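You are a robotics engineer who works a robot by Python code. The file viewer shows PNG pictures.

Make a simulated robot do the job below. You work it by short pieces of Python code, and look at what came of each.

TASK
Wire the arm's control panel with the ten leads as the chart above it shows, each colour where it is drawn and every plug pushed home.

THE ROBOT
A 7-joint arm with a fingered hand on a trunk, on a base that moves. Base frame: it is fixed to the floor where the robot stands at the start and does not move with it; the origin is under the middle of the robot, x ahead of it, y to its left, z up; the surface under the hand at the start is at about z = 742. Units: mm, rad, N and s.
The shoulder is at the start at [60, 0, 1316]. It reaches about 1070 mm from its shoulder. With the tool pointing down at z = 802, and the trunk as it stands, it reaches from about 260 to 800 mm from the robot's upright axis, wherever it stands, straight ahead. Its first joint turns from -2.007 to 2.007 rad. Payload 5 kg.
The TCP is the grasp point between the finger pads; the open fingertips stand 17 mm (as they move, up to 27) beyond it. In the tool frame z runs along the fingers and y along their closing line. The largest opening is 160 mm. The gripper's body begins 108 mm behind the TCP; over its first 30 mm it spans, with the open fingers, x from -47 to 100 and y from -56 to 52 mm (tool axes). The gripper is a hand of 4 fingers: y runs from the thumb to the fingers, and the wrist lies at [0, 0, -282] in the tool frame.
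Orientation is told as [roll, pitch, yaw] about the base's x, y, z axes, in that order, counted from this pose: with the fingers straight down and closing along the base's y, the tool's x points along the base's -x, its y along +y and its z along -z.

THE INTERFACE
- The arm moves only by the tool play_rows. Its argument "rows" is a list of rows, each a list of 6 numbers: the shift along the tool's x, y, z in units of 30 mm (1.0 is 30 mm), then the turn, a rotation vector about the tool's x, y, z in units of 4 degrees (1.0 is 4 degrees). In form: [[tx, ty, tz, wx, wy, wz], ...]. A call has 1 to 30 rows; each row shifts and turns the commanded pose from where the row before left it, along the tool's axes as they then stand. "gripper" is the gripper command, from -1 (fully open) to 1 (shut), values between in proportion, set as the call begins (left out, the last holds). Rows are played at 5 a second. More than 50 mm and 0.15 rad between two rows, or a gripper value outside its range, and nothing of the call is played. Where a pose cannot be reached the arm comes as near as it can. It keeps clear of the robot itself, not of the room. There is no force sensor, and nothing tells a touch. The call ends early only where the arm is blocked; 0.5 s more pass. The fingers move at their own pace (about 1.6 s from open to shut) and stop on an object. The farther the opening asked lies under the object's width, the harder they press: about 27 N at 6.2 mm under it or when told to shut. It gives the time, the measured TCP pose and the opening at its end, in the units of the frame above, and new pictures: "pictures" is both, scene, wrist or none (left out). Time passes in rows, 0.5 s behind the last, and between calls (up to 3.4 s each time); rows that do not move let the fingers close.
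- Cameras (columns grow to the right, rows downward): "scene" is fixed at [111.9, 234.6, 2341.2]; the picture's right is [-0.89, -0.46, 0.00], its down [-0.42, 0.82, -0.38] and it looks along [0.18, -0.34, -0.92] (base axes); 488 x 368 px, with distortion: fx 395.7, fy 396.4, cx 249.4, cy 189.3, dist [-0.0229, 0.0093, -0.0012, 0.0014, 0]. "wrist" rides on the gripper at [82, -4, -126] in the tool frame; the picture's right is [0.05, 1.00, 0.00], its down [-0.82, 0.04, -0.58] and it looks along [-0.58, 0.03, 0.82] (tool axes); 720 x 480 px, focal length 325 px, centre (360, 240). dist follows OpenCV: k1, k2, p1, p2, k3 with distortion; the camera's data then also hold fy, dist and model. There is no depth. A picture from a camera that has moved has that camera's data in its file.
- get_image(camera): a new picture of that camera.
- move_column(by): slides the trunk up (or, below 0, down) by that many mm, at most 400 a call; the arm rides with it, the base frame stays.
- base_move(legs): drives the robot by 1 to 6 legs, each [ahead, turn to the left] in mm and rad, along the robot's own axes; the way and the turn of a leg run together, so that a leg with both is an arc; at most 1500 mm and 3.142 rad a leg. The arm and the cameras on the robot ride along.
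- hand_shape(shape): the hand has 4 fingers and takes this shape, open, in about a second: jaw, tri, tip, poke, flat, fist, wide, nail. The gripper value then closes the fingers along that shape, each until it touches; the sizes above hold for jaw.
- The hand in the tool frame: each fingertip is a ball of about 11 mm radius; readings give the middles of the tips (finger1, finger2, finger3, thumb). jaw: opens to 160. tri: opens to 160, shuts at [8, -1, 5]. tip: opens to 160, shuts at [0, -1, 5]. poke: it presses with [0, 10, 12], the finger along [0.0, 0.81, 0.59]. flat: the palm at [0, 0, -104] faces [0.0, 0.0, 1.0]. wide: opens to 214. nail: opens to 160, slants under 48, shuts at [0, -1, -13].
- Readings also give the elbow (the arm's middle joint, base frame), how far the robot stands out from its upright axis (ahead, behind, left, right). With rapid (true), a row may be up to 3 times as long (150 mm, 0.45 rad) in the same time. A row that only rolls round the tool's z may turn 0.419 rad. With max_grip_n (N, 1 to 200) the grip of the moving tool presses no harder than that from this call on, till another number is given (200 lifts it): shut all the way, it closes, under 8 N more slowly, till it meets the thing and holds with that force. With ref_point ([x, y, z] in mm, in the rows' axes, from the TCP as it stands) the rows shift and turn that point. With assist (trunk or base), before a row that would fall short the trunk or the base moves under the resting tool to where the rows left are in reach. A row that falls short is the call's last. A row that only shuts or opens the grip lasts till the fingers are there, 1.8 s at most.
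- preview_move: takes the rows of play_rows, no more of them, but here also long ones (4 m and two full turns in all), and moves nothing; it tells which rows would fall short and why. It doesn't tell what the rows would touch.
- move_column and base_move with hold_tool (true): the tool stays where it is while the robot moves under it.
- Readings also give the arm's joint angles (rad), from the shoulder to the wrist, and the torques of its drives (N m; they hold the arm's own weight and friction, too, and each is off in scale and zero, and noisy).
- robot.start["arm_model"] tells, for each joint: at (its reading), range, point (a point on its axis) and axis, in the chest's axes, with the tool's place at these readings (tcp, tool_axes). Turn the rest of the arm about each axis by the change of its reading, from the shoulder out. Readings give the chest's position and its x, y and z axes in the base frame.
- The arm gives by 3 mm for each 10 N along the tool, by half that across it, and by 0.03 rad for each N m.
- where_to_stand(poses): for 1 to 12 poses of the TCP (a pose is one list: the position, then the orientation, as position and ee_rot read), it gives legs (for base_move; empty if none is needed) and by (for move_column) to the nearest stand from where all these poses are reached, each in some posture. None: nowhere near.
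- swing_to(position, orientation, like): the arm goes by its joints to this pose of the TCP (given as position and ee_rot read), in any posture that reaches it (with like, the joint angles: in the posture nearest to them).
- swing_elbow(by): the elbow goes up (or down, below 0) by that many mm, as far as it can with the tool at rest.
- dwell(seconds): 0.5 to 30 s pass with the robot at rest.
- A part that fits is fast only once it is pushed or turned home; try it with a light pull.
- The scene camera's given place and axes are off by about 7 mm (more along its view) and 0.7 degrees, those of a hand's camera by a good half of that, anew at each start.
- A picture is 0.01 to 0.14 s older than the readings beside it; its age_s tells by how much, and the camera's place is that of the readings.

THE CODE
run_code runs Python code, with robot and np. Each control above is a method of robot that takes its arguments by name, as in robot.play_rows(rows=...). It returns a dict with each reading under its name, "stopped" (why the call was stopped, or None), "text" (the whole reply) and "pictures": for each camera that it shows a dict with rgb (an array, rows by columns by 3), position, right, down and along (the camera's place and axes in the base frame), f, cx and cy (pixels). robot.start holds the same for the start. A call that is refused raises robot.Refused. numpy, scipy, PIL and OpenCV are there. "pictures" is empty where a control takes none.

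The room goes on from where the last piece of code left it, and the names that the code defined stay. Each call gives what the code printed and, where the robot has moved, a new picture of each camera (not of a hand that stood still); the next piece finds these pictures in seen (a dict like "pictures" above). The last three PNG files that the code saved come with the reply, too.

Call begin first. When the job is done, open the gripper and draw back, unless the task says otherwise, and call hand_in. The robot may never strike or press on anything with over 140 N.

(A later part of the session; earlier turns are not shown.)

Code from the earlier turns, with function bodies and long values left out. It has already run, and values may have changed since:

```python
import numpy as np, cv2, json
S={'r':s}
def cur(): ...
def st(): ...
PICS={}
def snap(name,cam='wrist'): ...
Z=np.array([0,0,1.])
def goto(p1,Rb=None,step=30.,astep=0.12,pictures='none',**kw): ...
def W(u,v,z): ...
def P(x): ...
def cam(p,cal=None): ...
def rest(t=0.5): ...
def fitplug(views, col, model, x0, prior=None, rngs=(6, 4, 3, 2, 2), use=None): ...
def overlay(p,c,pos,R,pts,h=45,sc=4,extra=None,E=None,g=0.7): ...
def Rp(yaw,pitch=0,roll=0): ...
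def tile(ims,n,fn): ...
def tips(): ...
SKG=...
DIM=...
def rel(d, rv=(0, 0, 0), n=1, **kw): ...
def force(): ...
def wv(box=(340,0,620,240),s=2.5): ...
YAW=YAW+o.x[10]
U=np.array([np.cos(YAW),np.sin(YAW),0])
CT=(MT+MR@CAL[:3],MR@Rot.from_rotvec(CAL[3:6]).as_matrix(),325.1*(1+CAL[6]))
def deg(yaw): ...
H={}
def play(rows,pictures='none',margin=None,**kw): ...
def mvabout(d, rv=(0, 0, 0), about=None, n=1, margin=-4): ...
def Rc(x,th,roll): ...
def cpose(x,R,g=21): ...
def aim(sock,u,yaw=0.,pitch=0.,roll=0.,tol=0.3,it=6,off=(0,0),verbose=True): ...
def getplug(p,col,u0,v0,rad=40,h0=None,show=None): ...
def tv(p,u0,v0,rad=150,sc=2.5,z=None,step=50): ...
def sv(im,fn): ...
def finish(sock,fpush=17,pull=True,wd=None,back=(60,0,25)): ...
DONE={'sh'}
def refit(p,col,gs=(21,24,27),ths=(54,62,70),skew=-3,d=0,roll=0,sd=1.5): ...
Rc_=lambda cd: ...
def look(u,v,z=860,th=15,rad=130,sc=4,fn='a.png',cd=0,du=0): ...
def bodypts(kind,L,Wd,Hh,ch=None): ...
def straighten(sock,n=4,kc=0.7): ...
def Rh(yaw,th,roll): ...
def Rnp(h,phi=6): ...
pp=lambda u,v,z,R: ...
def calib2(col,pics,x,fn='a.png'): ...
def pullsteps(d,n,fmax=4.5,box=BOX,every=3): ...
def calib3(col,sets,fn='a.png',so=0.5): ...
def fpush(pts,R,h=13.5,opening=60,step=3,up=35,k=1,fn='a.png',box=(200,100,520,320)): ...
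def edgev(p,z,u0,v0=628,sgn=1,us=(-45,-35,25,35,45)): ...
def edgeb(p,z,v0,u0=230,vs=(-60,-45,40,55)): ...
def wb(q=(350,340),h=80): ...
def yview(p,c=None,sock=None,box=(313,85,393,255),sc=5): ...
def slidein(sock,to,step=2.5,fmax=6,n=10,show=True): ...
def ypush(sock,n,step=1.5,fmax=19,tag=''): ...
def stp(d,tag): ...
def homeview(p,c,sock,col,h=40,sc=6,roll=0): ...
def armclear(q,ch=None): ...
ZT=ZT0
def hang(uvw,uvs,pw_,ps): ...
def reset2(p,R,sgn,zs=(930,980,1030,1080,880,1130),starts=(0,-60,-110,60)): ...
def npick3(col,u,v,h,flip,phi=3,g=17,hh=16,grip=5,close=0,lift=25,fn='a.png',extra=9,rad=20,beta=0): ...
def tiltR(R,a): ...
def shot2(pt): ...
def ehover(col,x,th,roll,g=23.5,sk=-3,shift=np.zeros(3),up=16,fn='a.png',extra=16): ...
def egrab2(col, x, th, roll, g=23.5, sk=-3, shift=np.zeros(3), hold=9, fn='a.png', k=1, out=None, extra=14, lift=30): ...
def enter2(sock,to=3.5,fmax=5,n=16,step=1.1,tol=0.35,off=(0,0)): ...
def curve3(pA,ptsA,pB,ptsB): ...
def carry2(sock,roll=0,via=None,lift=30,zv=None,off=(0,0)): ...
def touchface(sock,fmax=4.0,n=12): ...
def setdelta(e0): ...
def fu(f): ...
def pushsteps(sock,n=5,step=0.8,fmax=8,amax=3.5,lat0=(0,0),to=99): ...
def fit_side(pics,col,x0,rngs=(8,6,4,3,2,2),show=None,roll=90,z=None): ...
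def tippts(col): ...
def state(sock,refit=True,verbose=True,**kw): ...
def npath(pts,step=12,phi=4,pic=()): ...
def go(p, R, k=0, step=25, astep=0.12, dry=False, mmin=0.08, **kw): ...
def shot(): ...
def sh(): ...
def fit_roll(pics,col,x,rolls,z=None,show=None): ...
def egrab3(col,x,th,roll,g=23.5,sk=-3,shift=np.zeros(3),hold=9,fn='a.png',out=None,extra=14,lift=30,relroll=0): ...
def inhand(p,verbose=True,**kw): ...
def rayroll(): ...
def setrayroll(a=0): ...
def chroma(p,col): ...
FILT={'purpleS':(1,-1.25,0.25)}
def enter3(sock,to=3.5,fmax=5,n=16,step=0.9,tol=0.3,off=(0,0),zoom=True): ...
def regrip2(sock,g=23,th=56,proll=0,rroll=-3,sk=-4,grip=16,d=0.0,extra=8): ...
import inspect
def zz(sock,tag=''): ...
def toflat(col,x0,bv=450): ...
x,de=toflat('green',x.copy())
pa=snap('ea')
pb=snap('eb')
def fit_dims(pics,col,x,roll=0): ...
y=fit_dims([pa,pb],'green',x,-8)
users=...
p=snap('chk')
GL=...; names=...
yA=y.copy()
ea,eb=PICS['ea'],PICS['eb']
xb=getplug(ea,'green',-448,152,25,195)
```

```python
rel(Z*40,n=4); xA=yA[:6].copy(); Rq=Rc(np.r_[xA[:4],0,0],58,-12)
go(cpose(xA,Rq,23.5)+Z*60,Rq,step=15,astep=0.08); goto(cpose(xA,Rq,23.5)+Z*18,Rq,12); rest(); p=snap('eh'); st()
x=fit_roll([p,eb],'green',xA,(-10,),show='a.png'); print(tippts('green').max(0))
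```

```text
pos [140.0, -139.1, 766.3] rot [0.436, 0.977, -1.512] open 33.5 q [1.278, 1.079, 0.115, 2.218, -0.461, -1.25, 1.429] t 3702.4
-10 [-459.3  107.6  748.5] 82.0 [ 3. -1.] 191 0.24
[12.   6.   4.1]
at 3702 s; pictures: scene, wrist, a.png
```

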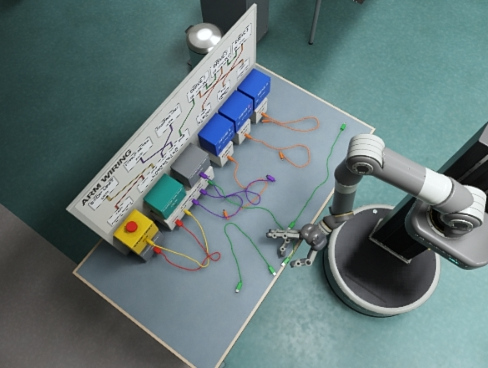

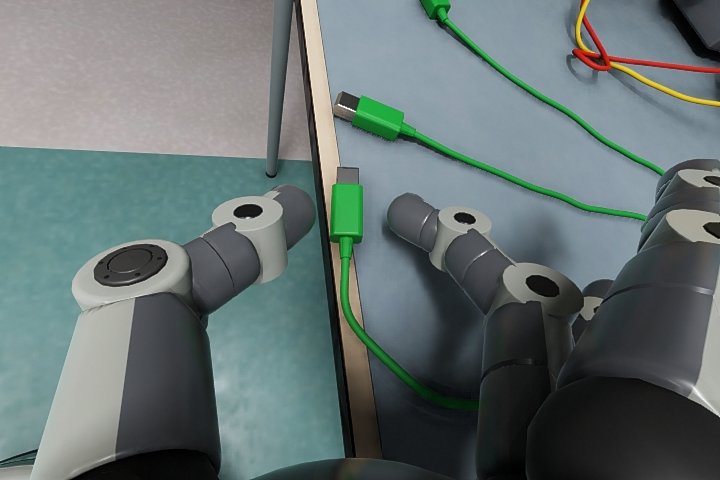

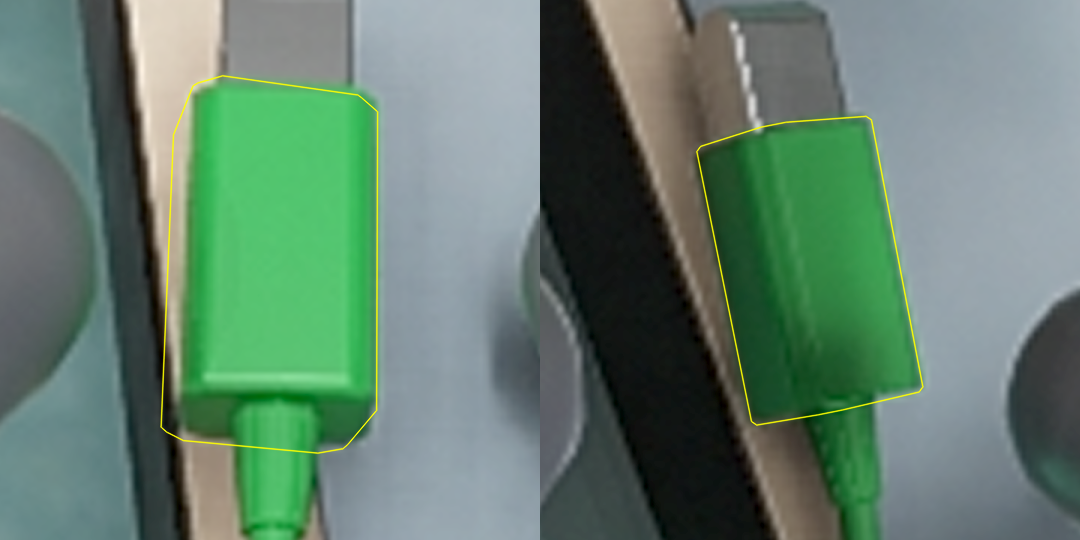

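```python
xA[:3]=(xA[:3]+x[:3])/2; xA[4]=np.radians(3); xA[3]=YAW+np.radians(82.3); H['kw']={}
egrab3('green',xA,58,-12,g=23,sk=-3,shift=-U*0.5-Z*0.5,extra=14,hold=9,relroll=0)
```

```text
tips [70.6 11.8 18.9 -0.2] [-0.4 -0.8  1.6]
7.6 [0.6, 19.0, 8.8] [0.2, -17.1, 3.5] [11.1  4.3] [ 2.6 -2.6  9. ]
Traceback (most recent call last):
  File "code436", line 2, in <module>
    egrab3('green',xA,58,-12,g=23,sk=-3,shift=-U*0.5-Z*0.5,extra=14,hold=9,relroll=0)
    ~~~~~~^^^^^^^^^^^^^^^^^^^^^^^^^^^^^^^^^^^^^^^^^^^^^^^^^^^^^^^^^^^^^^^^^^^^^^^^^^^
  File "code389", line 15, in egrab3
    if r['opening']>wd+2 or r['opening']<wd-5: tile(ims,2,fn); raise RuntimeError('bad pinch')
                                                               ^^^^^^^^^^^^^^^^^^^^^^^^^^^^^^^
RuntimeError: bad pinch
at 3711 s; pictures: scene, wrist, a.png
```

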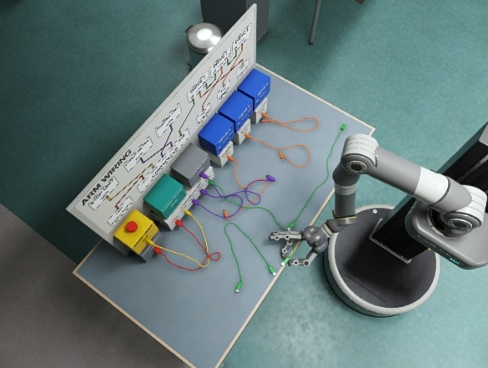

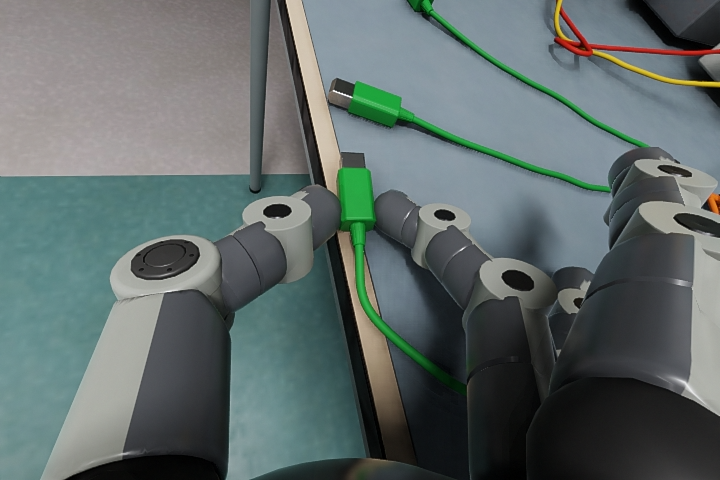

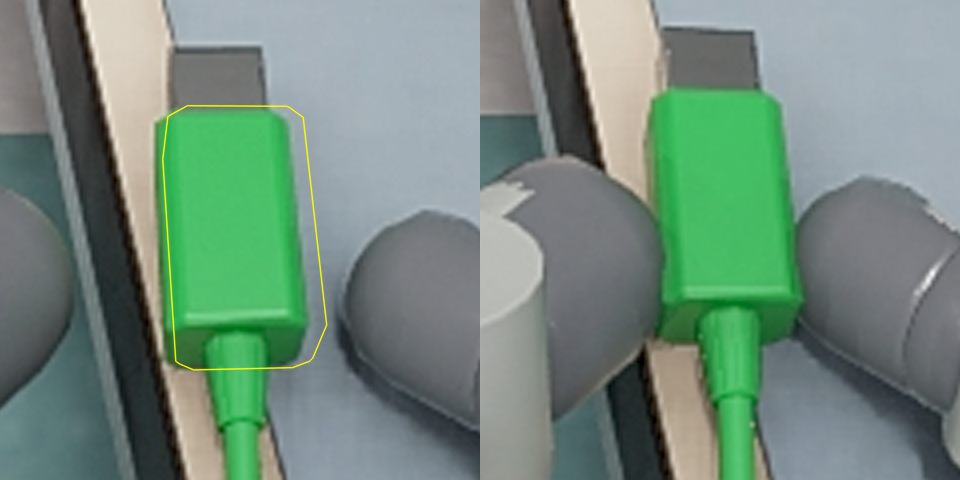

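```python
def liftfit(col,g=23,th=58,hold=9,relroll=0,lift=30):
    out=-U*.5; rel(Z*4+out*2,n=2); r=play([[0]*6]*2,gripper=1,max_grip_n=hold); print(r['opening'],r['fingertips'])
    rel(Z*lift+out*2,n=3); rest(); p=snap('h0'); print(S['r']['opening'],S['r']['fingertips'])
    sv(refit(p,col,gs=(g-3,g),ths=(th-3,th+4),skew=-3,d=0,roll=relroll),'a.png')
liftfit('green')
```

```text
7.3 [[30.5, 105.4, -1.5], [-0.5, 16.7, 8.7], [-30.4, 106.9, -1.6], [-0.1, -18.4, 4.3]]
7.3 [[30.5, 105.4, -1.5], [-0.5, 16.7, 8.7], [-29.9, 107.0, -1.9], [-0.1, -18.4, 4.3]]
[(0.14, np.float64(21.3)), (0.14, np.float64(21.5)), (0.14, np.float64(21.4)), (0.15, np.float64(21.3))]
   in hand: g 21.5 d 1.8 th 58.4 skew -3.7 y -1.0 [142, 83, -0.33, 0.14]
at 3714 s; pictures: scene, wrist, a.png
```

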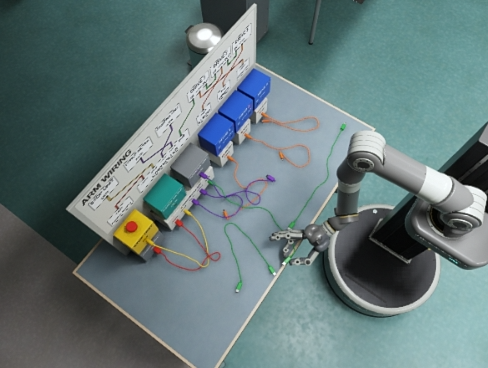

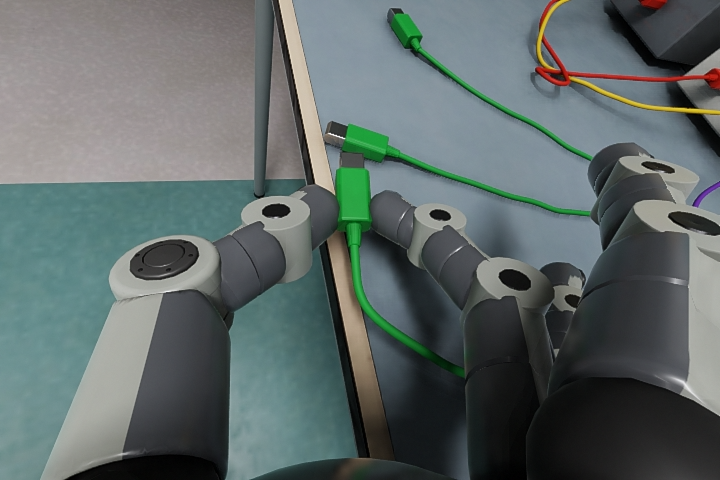

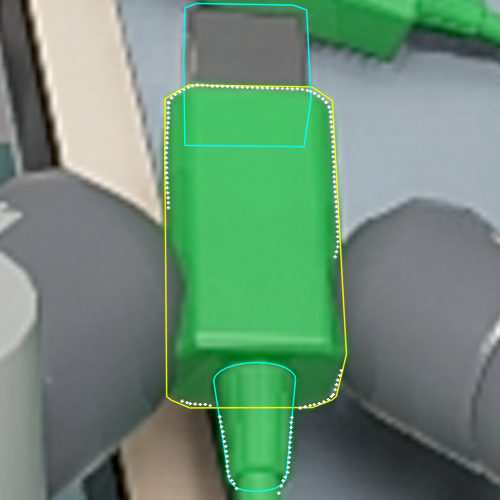

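```python
rel(Z*50+U*30,n=6)
im=carry2('d1i',via=[(-380,70,880,60),(-310,-20,930,25)],zv=950,off=(0,9),lift=5); sv(im,'a.png')
```

```text
   in hand: g 22.4 d 1.7 th 60.4 skew -5.5 y -0.6 [138, 80, -0.54, 0.15]
pos [514.2, -371.8, 923.0] rot [0.02, 1.054, 2.934] open 5.9 q [1.166, 0.902, -0.035, 1.628, 0.984, -0.623, 1.236] t 3726.9
tip [-22.26  -0.32   8.51] roll,up,left [ 0.4 -0.4  0.3] idle -47.0 k 71 | g 22.4 d 1.4 th 60.8 skew -5.8 y -0.7 [129, 72, -0.49, 0.24]
tip [-4.91 -0.84  9.33] roll,up,left [ 4.7 -1.1  0.7] idle -29.6 k 55 | g 22.4 d 1.3 th 61.5 skew -6.2 y -0.8 [135, 79, -0.35, 0.12]
tip [-4.87  0.11  9.97] roll,up,left [ 1.2  0.1 -0.1] idle -31.9 k 61 | g 22.4 d 1.3 th 61.6 skew -6.3 y -0.7 [134, 79, -0.37, 0.15]
tip [-5.43  0.63  8.57] roll,up,left [1.  1.1 0.2] idle -32.5 k 61 | g 22.5 d 1.5 th 60.6 skew -6.4 y -0.7 [136, 78, -0.43, 0.12]
at 3729 s; pictures: scene, wrist, a.png
```

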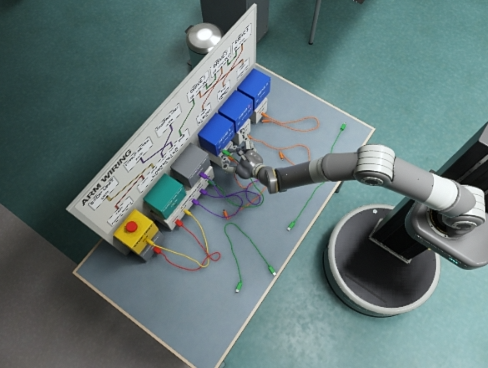

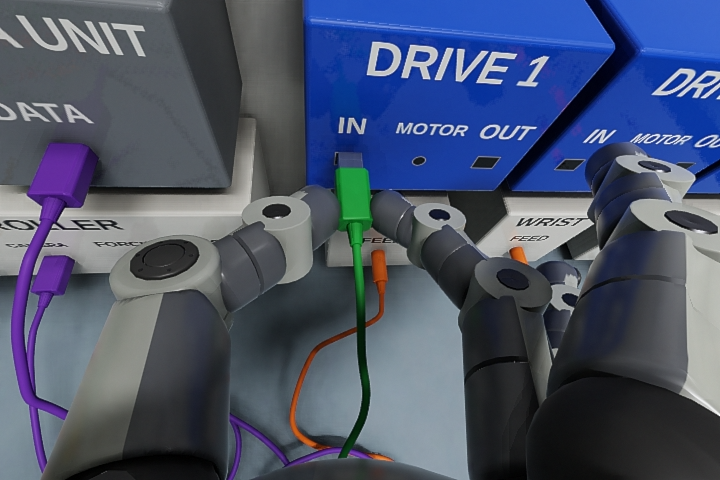

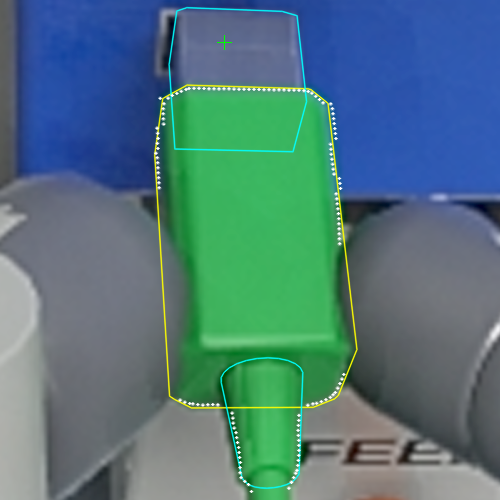

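```python
print(S['r']['opening'],S['r']['fingertips'])
im=touchface('d1i',fmax=3); sv(im,'a.png'); print(S['r']['opening'],S['r']['fingertips'])
```

```text
5.9 [[29.9, 104.8, -1.4], [0.6, 16.3, 7.5], [-30.0, 104.1, -1.1], [1.0, -18.2, 3.5]]
 dep 3.6 e [-3.4  0.5  9.5] ang [1.7 1.7 0.2] idle -30 F [ 1.4  0.7 -0.6] | g 22.4 d 1.7 th 60.1 skew -6.3 y -0.7 [137,  0.21
 dep 3.5 e [-3.4  0.4  9.3] ang [1.4 1.6 0.2] idle -30 F [-0.7 -0.2  0.1] | g 22.4 d 1.6 th 60.2 skew -6.3 y -0.7 [136,  0.19
 dep 5.2 e [-1.9  0.8  9.6] ang [1.2 1.4 0.2] idle -29 F [-0.3  0.2 -0.4] | g 22.3 d 1.4 th 60.4 skew -6.4 y -0.7 [136,  0.14
 dep 5.0 e [-1.7  0.6  9.1] ang [1.4 1.2 0.1] idle -29 F [-1.  -0.3 -0.6] | g 22.2 d 1.4 th 60.6 skew -6.3 y -0.7 [135,  0.16
 dep 5.0 e [-1.7  0.7  9.2] ang [1.4 2.1 0.1] idle -23 F [-2.9 -0.2  0. ] | g 22.0 d 1.5 th 59.7 skew -6.2 y -0.4 [134,  0.13
 dep 5.1 e [-1.5  0.6  9.1] ang [1.3 1.  0.2] idle -21 F [-4.1 -0.  -0.2] | g 21.6 d 1.4 th 60.7 skew -6.4 y -0.2 [131,  0.17
5.9 [[30.3, 95.3, 5.1], [0.0, 15.9, 8.0], [-30.9, 95.3, 4.0], [-0.5, -17.3, 3.3]]
at 3733 s; pictures: scene, wrist, a.png
```

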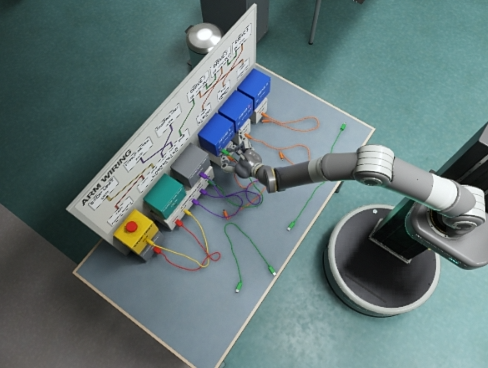

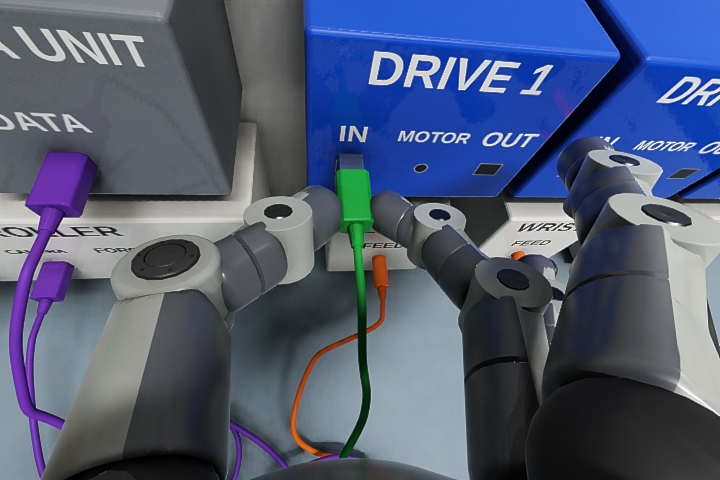

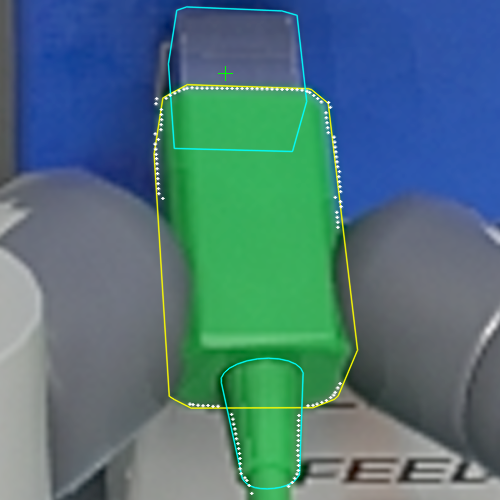

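```python
setdelta(-1.65); mvabout([-6,0,0],margin=-3); im=aim('d1i',-3.5); sv(im,'b.png')
print(enter3('d1i',to=5,fmax=6,n=14)); print(S['r']['opening'],S['r']['fingertips'])
```

```text
along ray 2.5 -> g 23.2 d 3.4
tip [-4.12  0.57  9.46] roll,up,left [1.2 3.7 1. ] idle -24.6 k 56 | g 22.9 d 3.4 th 58.1 skew -7.0 y -0.3 [135, 80, -0.28, 0.13]
tip [-3.93 -1.1  -0.83] roll,up,left [-5.5  0.8 -0.9] idle -29.8 k 51 | g 22.9 d 3.4 th 57.0 skew -6.2 y -0.4 [139, 83, -0.49, 0.27]
tip [-3.33 -0.49 -0.81] roll,up,left [-1.4 -0.8 -0.3] idle -27.2 k 48 | g 23.0 d 3.4 th 57.7 skew -6.0 y -0.5 [140, 82, -0.39, 0.24]
tip [-3.43 -0.44  0.2 ] roll,up,left [-0.4  0.5  0.2] idle -27.0 k 50 | g 23.0 d 3.4 th 57.4 skew -6.0 y -0.4 [140, 82, -0.36, 0.22]
tip [-3.71 -0.21  0.31] roll,up,left [-0.4  0.6  0.2] idle -27.2 k 50 | g 22.9 d 3.4 th 57.3 skew -6.0 y -0.4 [140, 82, -0.38, 0.22]
tip [-3.37  0.55 -0.34] roll,up,left [-0.3 -0.   0.2] idle -26.9 k 48 | g 23.0 d 3.4 th 57.9 skew -6.0 y -0.5 [140, 82, -0.34, 0.24]
 dep -3.0 e [-2.9  1.  -0.1] ang [-0.2  0.3  0.2] idle -26 F [ 1.4  0.5 -1. ] | g 23.0 d 3.4 th 57.5 skew -6.0 y -0.4 [141,  0.27
 dep -1.9 e [-2.1  0.1  0.4] ang [0.3 0.3 0.3] idle -26 F [0.6 0.1 0.1] | g 23.0 d 3.4 th 57.6 skew -6.1 y -0.4 [139,  0.25
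 dep -1.7 e [-1.7 -0.4  0.1] ang [0.9 0.4 0.3] idle -25 F [ 1.6  0.2 -0.9] | g 22.9 d 3.4 th 57.5 skew -6.1 y -0.4 [141,  0.26
 dep -1.7 e [-1.8 -0.3  0.2] ang [0.9 0.5 0.3] idle -25 F [ 0.7  0.1 -0.4] | g 22.9 d 3.4 th 57.3 skew -6.1 y -0.5 [139,  0.27
 dep -1.7 e [-1.7 -0.3  0. ] ang [0.9 0.2 0.3] idle -25 F [ 0.8  0.3 -0.5] | g 23.0 d 3.4 th 57.7 skew -6.1 y -0.5 [138,  0.26
 dep -1.8 e [-1.7  0.1 -0.4] ang [ 3.9 -0.5  0.9] idle -25 F [ 0.3  0.1 -0.1] | g 23.1 d 3.4 th 58.4 skew -6.6 y -0.6 [140,  0.21
 dep -1.8 e [-1.7  0.3 -0.2] ang [ 5.5 -0.2  1. ] idle -25 F [ 0.4  0.1 -0.1] | g 23.0 d 3.4 th 58.1 skew -6.8 y -0.6 [129,  0.15
 dep -1.2 e [-1.1  0.5 -0.4] ang [ 5.9 -0.4  0.9] idle -25 F [-0.9 -0.3  0.4] | g 23.0 d 3.4 th 58.3 skew -6.7 y -0.6 [129,  0.13
 dep -0.4 e [-0.3  0.7 -0.2] ang [ 6.  -0.3  1. ] idle -24 F [ 0.1  0.5 -0.3] | g 23.0 d 3.4 th 58.1 skew -6.8 y -0.6 [131,  0.12
 dep 1.1 e [0.9 0.3 0.4] ang [6.4 0.4 0.8] idle -23 F [ 1.6  0.  -0.6] | g 23.0 d 3.4 th 57.5 skew -6.6 y -0.6 [132,  0.12
 dep 1.4 e [1.3 0.3 0.4] ang [6.3 0.8 0.9] idle -22 F [ 1.2  0.6 -0.9] | g 22.9 d 3.4 th 57.0 skew -6.7 y -0.5 [134,  0.1
 dep 2.0 e [1.9 0.2 0.2] ang [6.2 0.2 1. ] idle -21 F [-1.7 -0.2 -0.9] | g 22.6 d 3.4 th 57.6 skew -6.8 y -0.4 [133,  0.09
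 dep 2.1 e [1.9 0.2 0.5] ang [6.1 0.6 1.1] idle -17 F [-3.6 -0.3  0. ] | g 22.3 d 3.4 th 57.2 skew -6.9 y -0.3 [134,  0.09
 dep 2.1 e [1.9 0.1 0.3] ang [5.9 0.5 1. ] idle -17 F [-3.3 -0.7 -1.8] | g 22.3 d 3.4 th 57.3 skew -6.7 y -0.2 [136,  0.14
2.05986950720402
6.3 [[30.1, 94.9, 3.3], [0.5, 16.9, 8.1], [-30.4, 95.7, 3.9], [-0.5, -17.3, 3.3]]
at 3743 s; pictures: scene, wrist, b.png, a.png
```

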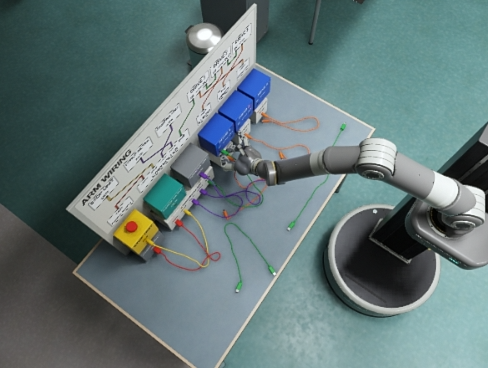

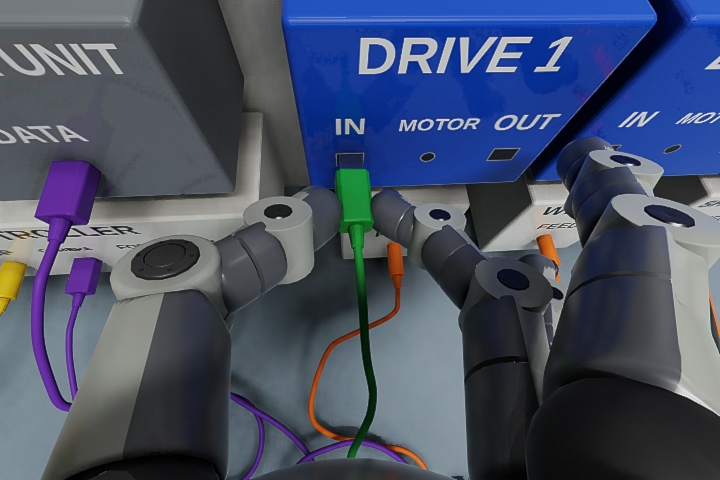

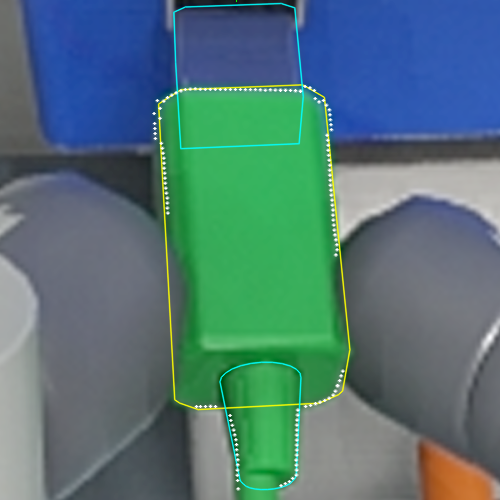

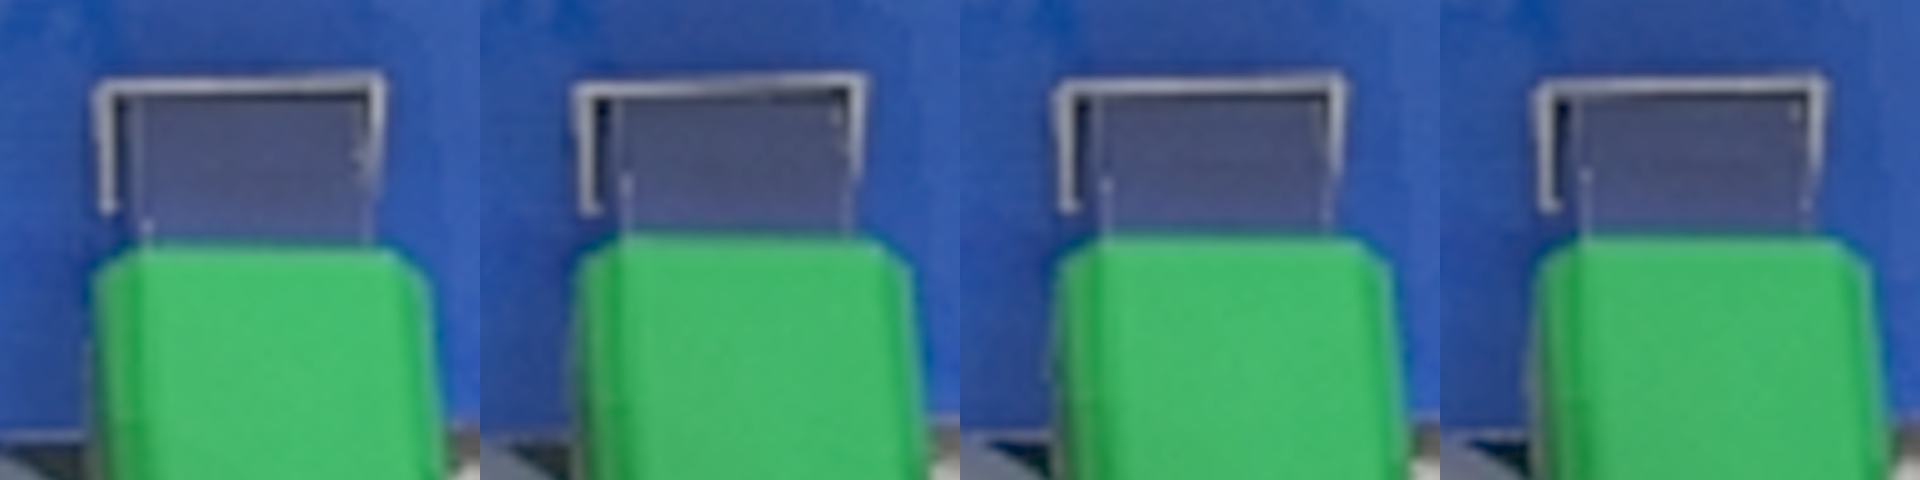

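```python
FILT['green']=(-68,110,-42)
im=state('d1i'); im=state('d1i'); sv(im,'b.png')
mvabout([0,0,0],rv=(-3,0,0),margin=-5); state('d1i')
pushsteps('d1i',n=8,step=0.9,fmax=10,amax=5,to=5.5)
```

```text
tip [ 1.89 -0.25  1.14] roll,up,left [2.  1.9 0.5] idle -17.0 k 44 | g 22.2 d 3.4 th 55.9 skew -6.2 y -0.2 [141, 82, -0.22, 0.22]
tip [ 1.92 -0.27  1.01] roll,up,left [0.9 1.7 0.4] idle -17.0 k 44 | g 22.2 d 3.4 th 56.1 skew -6.2 y -0.2 [140, 82, -0.19, 0.2]
tip [ 2.33 -0.29  0.54] roll,up,left [-1.8  0.3  0.9] idle -16.6 k 44 | g 22.3 d 3.4 th 57.3 skew -6.7 y -0.0 [140, 82, -0.12, 0.18]
fu -5.4 o 6.6 dep 2.6 e [ 2.5 -0.2  0.3] ang [-1.6  0.7  0.8] idle -17 F [-4.6 -0.6 -0.7] | g 22.0 d 3.4 th 56.9 skew -6.6 y -0.0 [135,  0.16
fu -5.5 o 6.7 dep 4.0 e [3.7 0.  0.6] ang [-0.4  0.1  0.6] idle -15 F [-4.4 -0.6 -0.9] | g 21.7 d 3.4 th 57.5 skew -6.4 y -0.0 [134,  0.13
fu -6.4 o 6.7 dep 4.0 e [ 3.7 -0.   0.5] ang [-0.  -0.   0.4] idle -15 F [-5.2  0.2 -1. ] | g 21.8 d 3.4 th 57.7 skew -6.3 y 0.0 [134, 7 0.13
fu -6.7 o 6.7 dep 5.7 e [5.4 0.1 0.5] ang [ 0.1 -0.3  0.6] idle -13 F [-6.  -0.5 -0.6] | g 21.9 d 3.4 th 58.0 skew -6.4 y -0.0 [136,  0.15
at 3746 s; pictures: scene, wrist, b.png, a.png
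```

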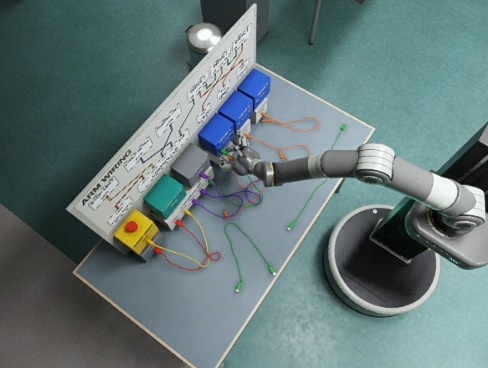

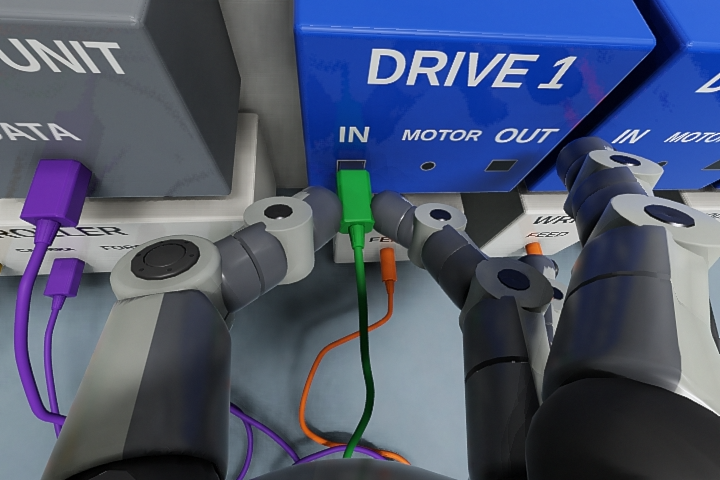

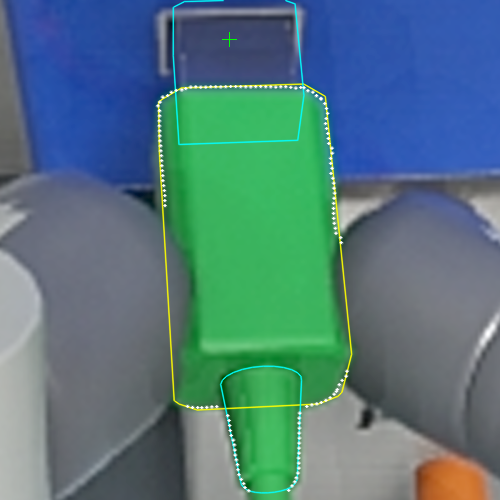

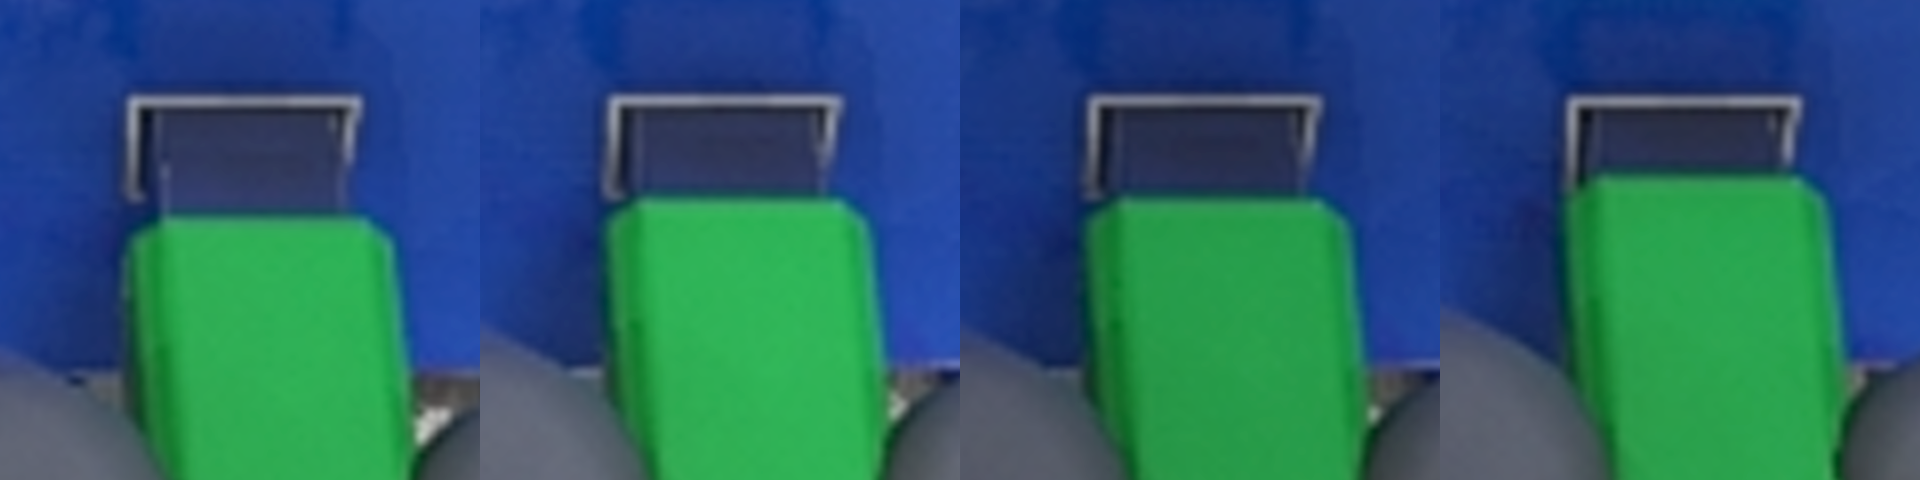

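```python
regrip2('d1i',g=23,th=60,proll=0,rroll=-3,sk=-4,grip=16); straighten('d1i'); pushsteps('d1i',n=16,step=1.3,fmax=20,to=11.3)
```

```text
depth after easing 6.0
regrip o 10.3 dep 6.0 e [ 6.1 -0.4  0.3] ang [-1.   2.  -2.8] idle -14 F [ 1.3 -0.7 -0.4] | g 21.9 d -0.0 th 57.8 skew -4.0 y -0.2 [137, 0.14
str dep 6.0 e [ 6.1 -0.5  0.2] ang [-1.6  1.6 -2.6] idle -14 F [ 1.6 -0.1 -0.3] | g 21.9 d 0.0 th 58.2 skew -4.2 y -0.2 [136,  0.14
str dep 6.0 e [ 6.1 -0.3  0.1] ang [-0.5  0.9 -2.1] idle -14 F [ 2.7  0.8 -1.5] | g 21.9 d -0.0 th 58.9 skew -4.7 y -0.3 [136, 0.18
str dep 6.0 e [ 6.  -0.4  0.2] ang [-1.5  0.6 -1.4] idle -14 F [ 1.1  1.7 -1.6] | g 21.8 d 0.0 th 59.1 skew -5.4 y -0.3 [135,  0.16
str dep 6.1 e [ 6.  -0.4  0.3] ang [-1.5  0.4 -0.5] idle -14 F [-0.4  2.1 -0.2] | g 21.8 d 0.0 th 59.2 skew -6.3 y -0.3 [136,  0.16
fu -3.2 o 10.6 dep 6.0 e [ 6.  -0.4  0.3] ang [-1.2  0.9  0.3] idle -14 F [-2.4  2.  -0.7] | g 21.8 d 0.0 th 58.6 skew -6.9 y -0.3 [136,  0.17
fu -4.6 o 10.4 dep 6.3 e [ 6.2 -0.5  0.4] ang [-1.8  0.8  0.2] idle -13 F [-1.4  2.8 -2.7] | g 21.6 d 0.0 th 58.7 skew -6.9 y -0.2 [135,  0.19
fu -6.9 o 10.4 dep 6.3 e [ 6.2 -0.6  0.4] ang [-1.8  1.   0.2] idle -13 F [-6.4  1.7 -0.4] | g 21.5 d 0.0 th 58.4 skew -6.9 y -0.1 [135,  0.2
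fu -9.2 o 10.5 dep 7.0 e [ 6.9 -0.5  0.5] ang [-1.3  1.8  0.4] idle -12 F [-8.7  2.  -0.4] | g 21.2 d 0.0 th 57.6 skew -7.0 y -0.1 [136,  0.16
fu -10.8 o 10.5 dep 7.2 e [ 7.3 -0.5  0.1] ang [-0.9  1.   0.2] idle -12 F [-9.6  1.3 -1. ] | g 21.2 d 0.0 th 58.4 skew -6.9 y -0.0 [135,  0.17
fu -12.5 o 10.8 dep 7.7 e [ 7.6 -0.6  0.4] ang [-1.8  1.3 -0.2] idle -11 F [-9.3  2.4 -2.7] | g 21.0 d 0.0 th 58.0 skew -6.5 y 0.1 [137, 8 0.14
fu -13.0 o 10.8 dep 8.1 e [ 8.2 -0.7  0.3] ang [-1.9  1.3  0. ] idle -11 F [-10.2   1.5  -2.3] | g 20.9 d 0.0 th 58.0 skew -6.7 y 0.2 [136, 8 0.17
fu -15.0 o 11.0 dep 8.6 e [ 8.7 -0.6  0.2] ang [-1.4  1.5 -0.1] idle -10 F [-13.6   1.   -1.2] | g 20.8 d 0.1 th 57.8 skew -6.5 y 0.2 [136, 8 0.15
fu -12.6 o 11.0 dep 10.7 e [11.5 -0.9 -1. ] ang [-1.  -0.3 -0.3] idle -7 F [-10.4   2.5  -1.8] | g 20.9 d 0.1 th 59.6 skew -6.5 y 0.2 [133, 8 0.15
fu -13.8 o 11.0 dep 11.9 e [12.  -0.6  0.2] ang [-1.5  1.4  0.3] idle -7 F [-9.6  2.5 -3.5] | g 20.9 d 0.0 th 57.8 skew -6.9 y 0.2 [136, 8 0.15
at 3758 s; pictures: scene, wrist, b.png, a.png
```

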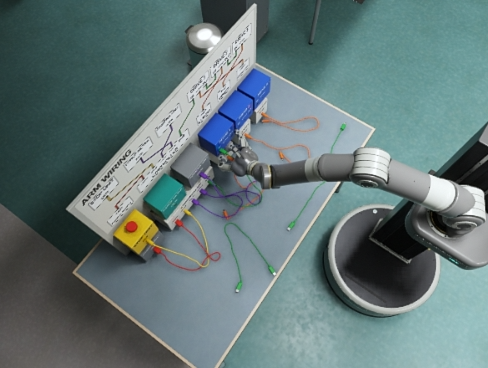

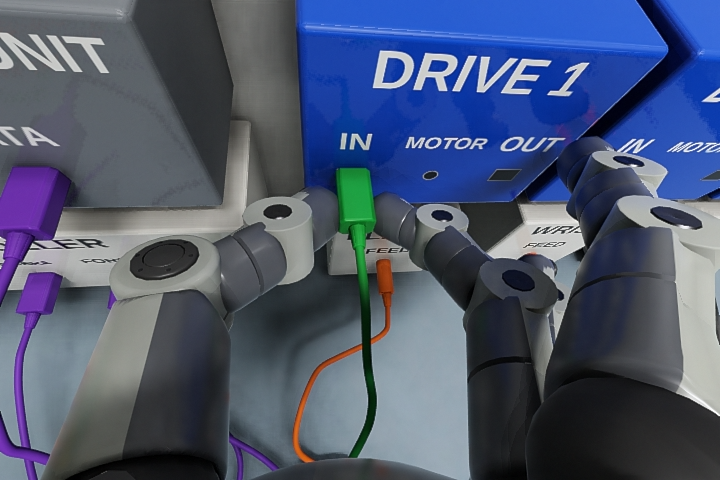

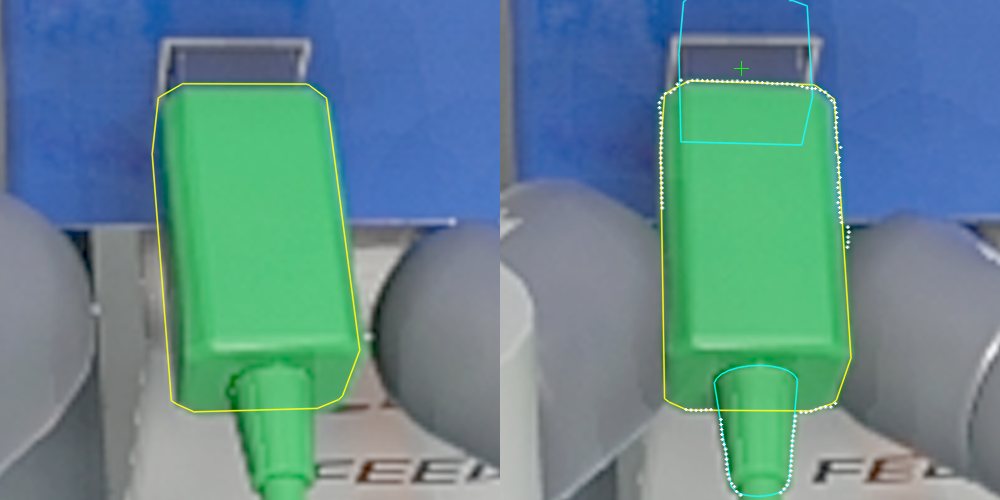

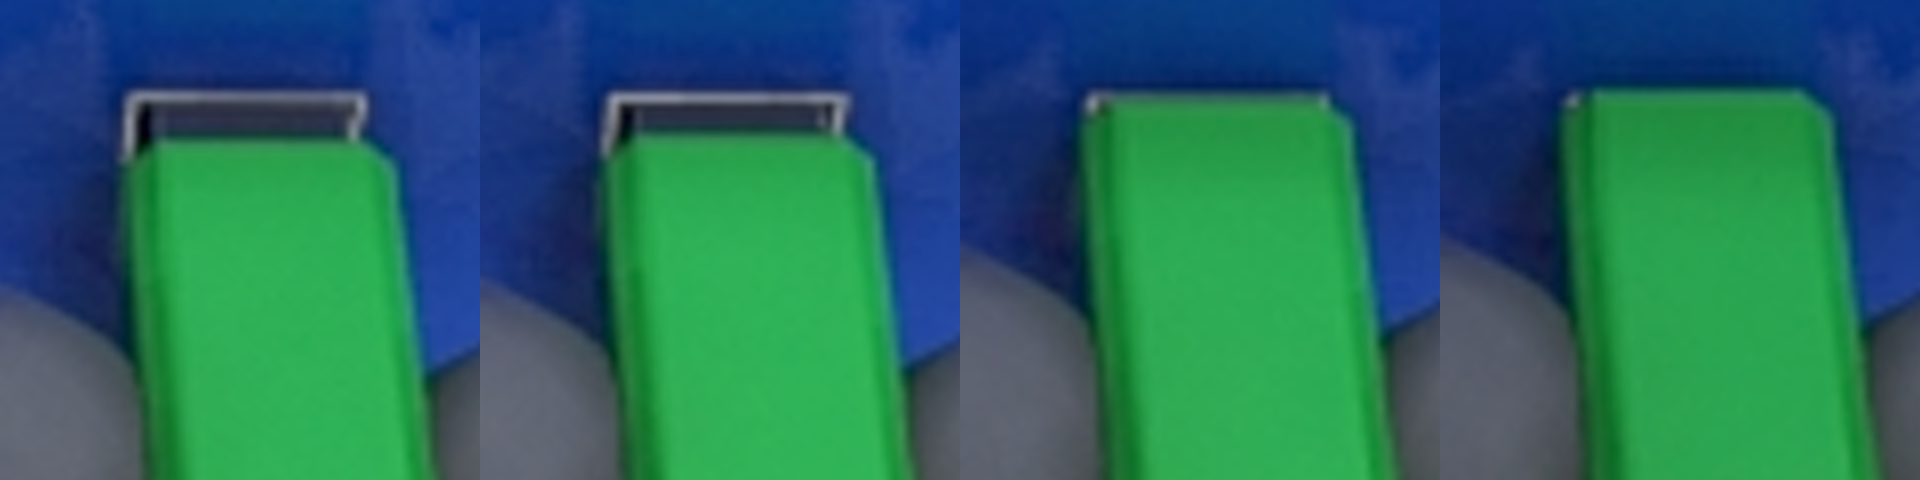

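```python
finish('d1i',fpush=16,back=(70,0,40)); DONE.add('d1i'); H['kw']={}; GF=FILT.pop('green')
i1=wv((0,0,720,480),1.5)
goto(cur()[0]-U*100+Z*20,cur()[1],20); go(W(-300,-40,950),Rh(0,42,0),gripper=-1); rest(); p=snap('o'); sv(tv(p,-220,-40,230,2.2),'b.png'); sv(i1,'a.png')
```

```text
push dep 12.9 e [13.  -0.6  0.4] ang [-1.   2.7  0. ] idle -6 F [-16.1   0.8  -1.3] | g 20.8 d 0.0 th 56.5 skew -6.6 y 0.2 [137, 8 0.14
ease dep 12.7 e [12.9 -0.6  0.1] ang [-1.   1.3  0.2] idle -7 F [-2.1  2.5 -1.9] | g 21.5 d 0.1 th 58.1 skew -6.8 y -0.1 [136,  0.18
pull dep 12.8 e [12.8 -0.6  0.3] ang [-1.1  0.9  0.4] idle -7 F [ 5.9  2.7 -3.9] | g 21.9 d 0.0 th 58.6 skew -7.1 y -0.4 [136,  0.17
re dep 12.5 e [12.8 -0.6 -0.4] ang [-1.  -0.3  0.3] idle -7 F [-0.5  2.5 -4. ] | g 21.6 d 0.1 th 59.7 skew -7.1 y -0.3 [135,  0.21
re dep 12.9 e [12.8 -0.6  0.5] ang [-1.3  1.7  0.2] idle -6 F [-10.    1.5  -1.7] | g 21.1 d 0.0 th 57.7 skew -6.8 y 0.0 [136, 8 0.14
ease dep 12.7 e [12.8 -0.6  0.3] ang [-1.2  1.3  0.1] idle -6 F [-7.3  2.4 -1.6] | g 21.2 d 0.1 th 58.1 skew -6.8 y -0.0 [136,  0.17
home depth 12.9 under pull 12.809587087404473
at 3769 s; pictures: scene, wrist, b.png, a.png
```

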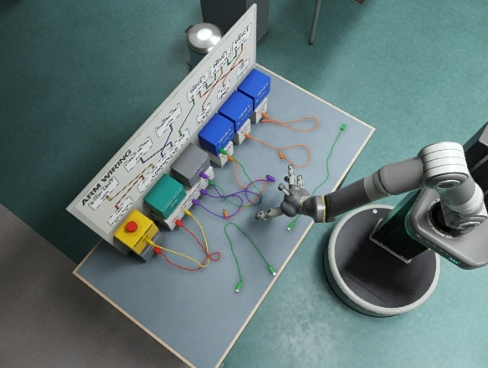

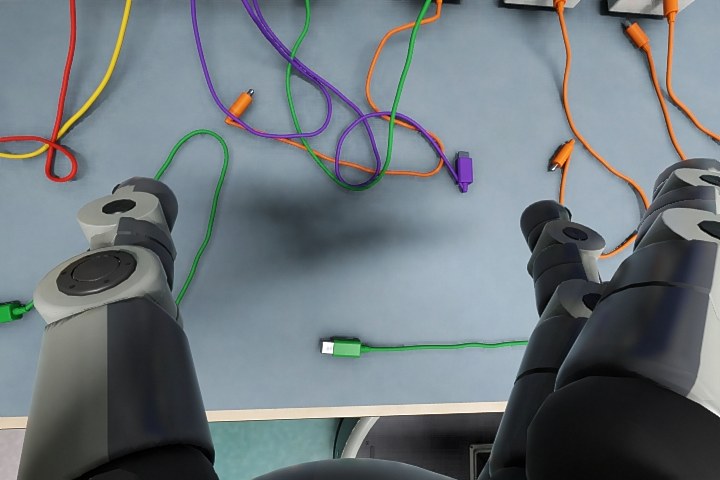

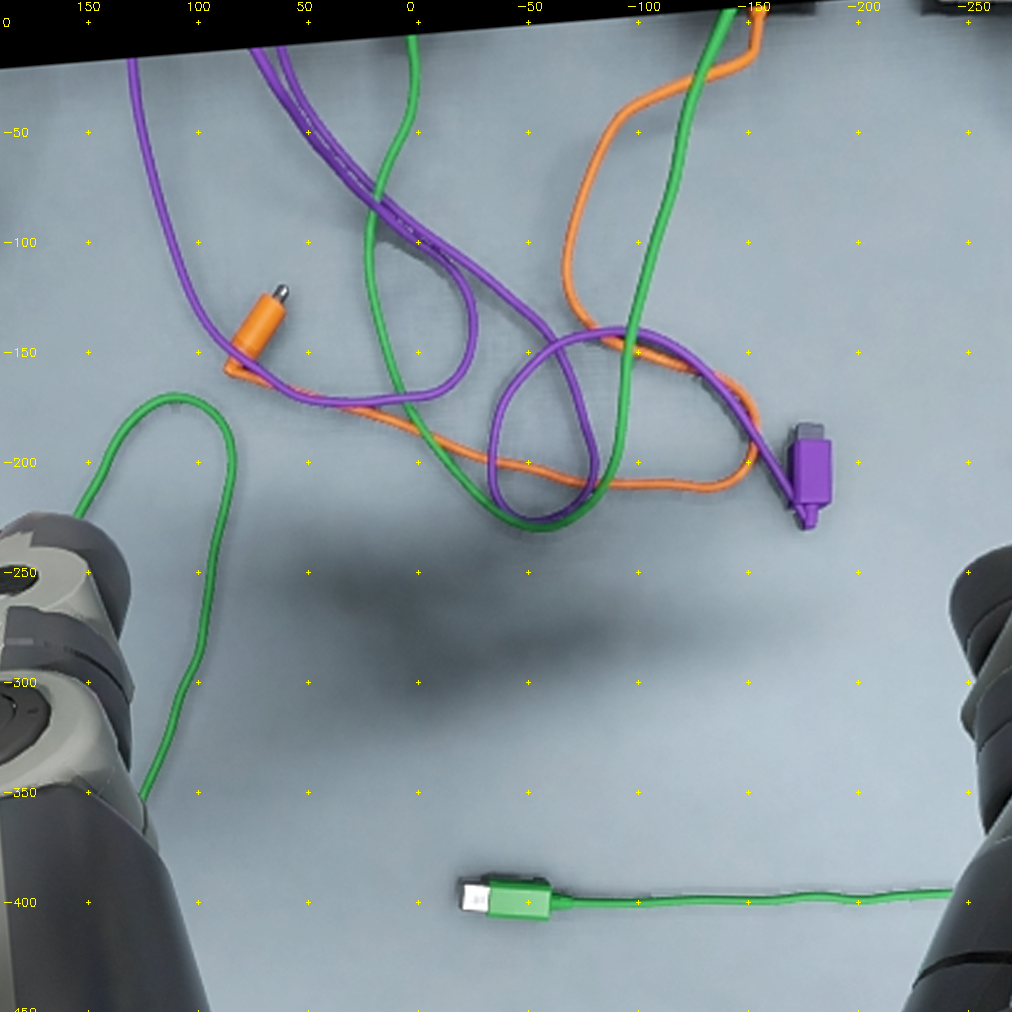

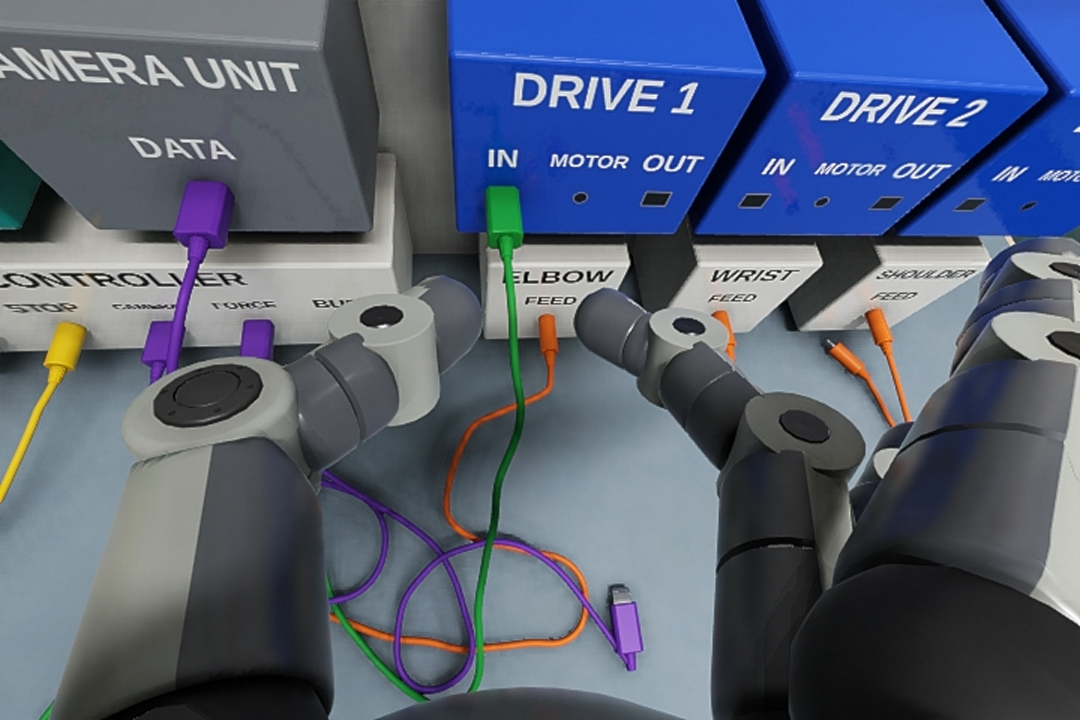

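```python
go(W(-380,-150,980),Rh(0,42,0)); reset2(W(-300,-170,980),Rc_(0),+1)
p=look(-185,-120,z=900,th=5,rad=130,sc=4,cd=0); x=getplug(p,'purple',-190,-178,20,0)
```

```text
[(0, {'q': array([ 1.05,  0.19, -0.02,  2.49,  1.24, -0.48,  0.99]), 'margin': np.float64(0.07), 'q6min': np.float64(0.48), 'err': np.float64(0.0)})]
preview: every row is in reach | fingertips at the last pose, as now bent (base frame): [[184.0, -503.0, 1017.0], [181.0, -470.0, 981.0], [139.0, -498.0, 978.0], [211.0, -289.0, 974.0]]
swung 930 (np.float64(171.0), array([-380., -170.,  929.]), array([-300.,  -58.,  980.]))
pos [269.6, -409.0, 929.2] rot [0.035, -0.002, 3.013] open 159.3 q [1.297, 0.606, -0.049, 1.714, -0.265, 0.972, 1.527] t 3774.4
plug purple P [-197.39 -178.25  747.7 ] yaw -0.1 pitch,roll [-0.   -0.01] bias -0.35 n 39 med 0.09
at 3777 s; pictures: scene, wrist, a.png
```

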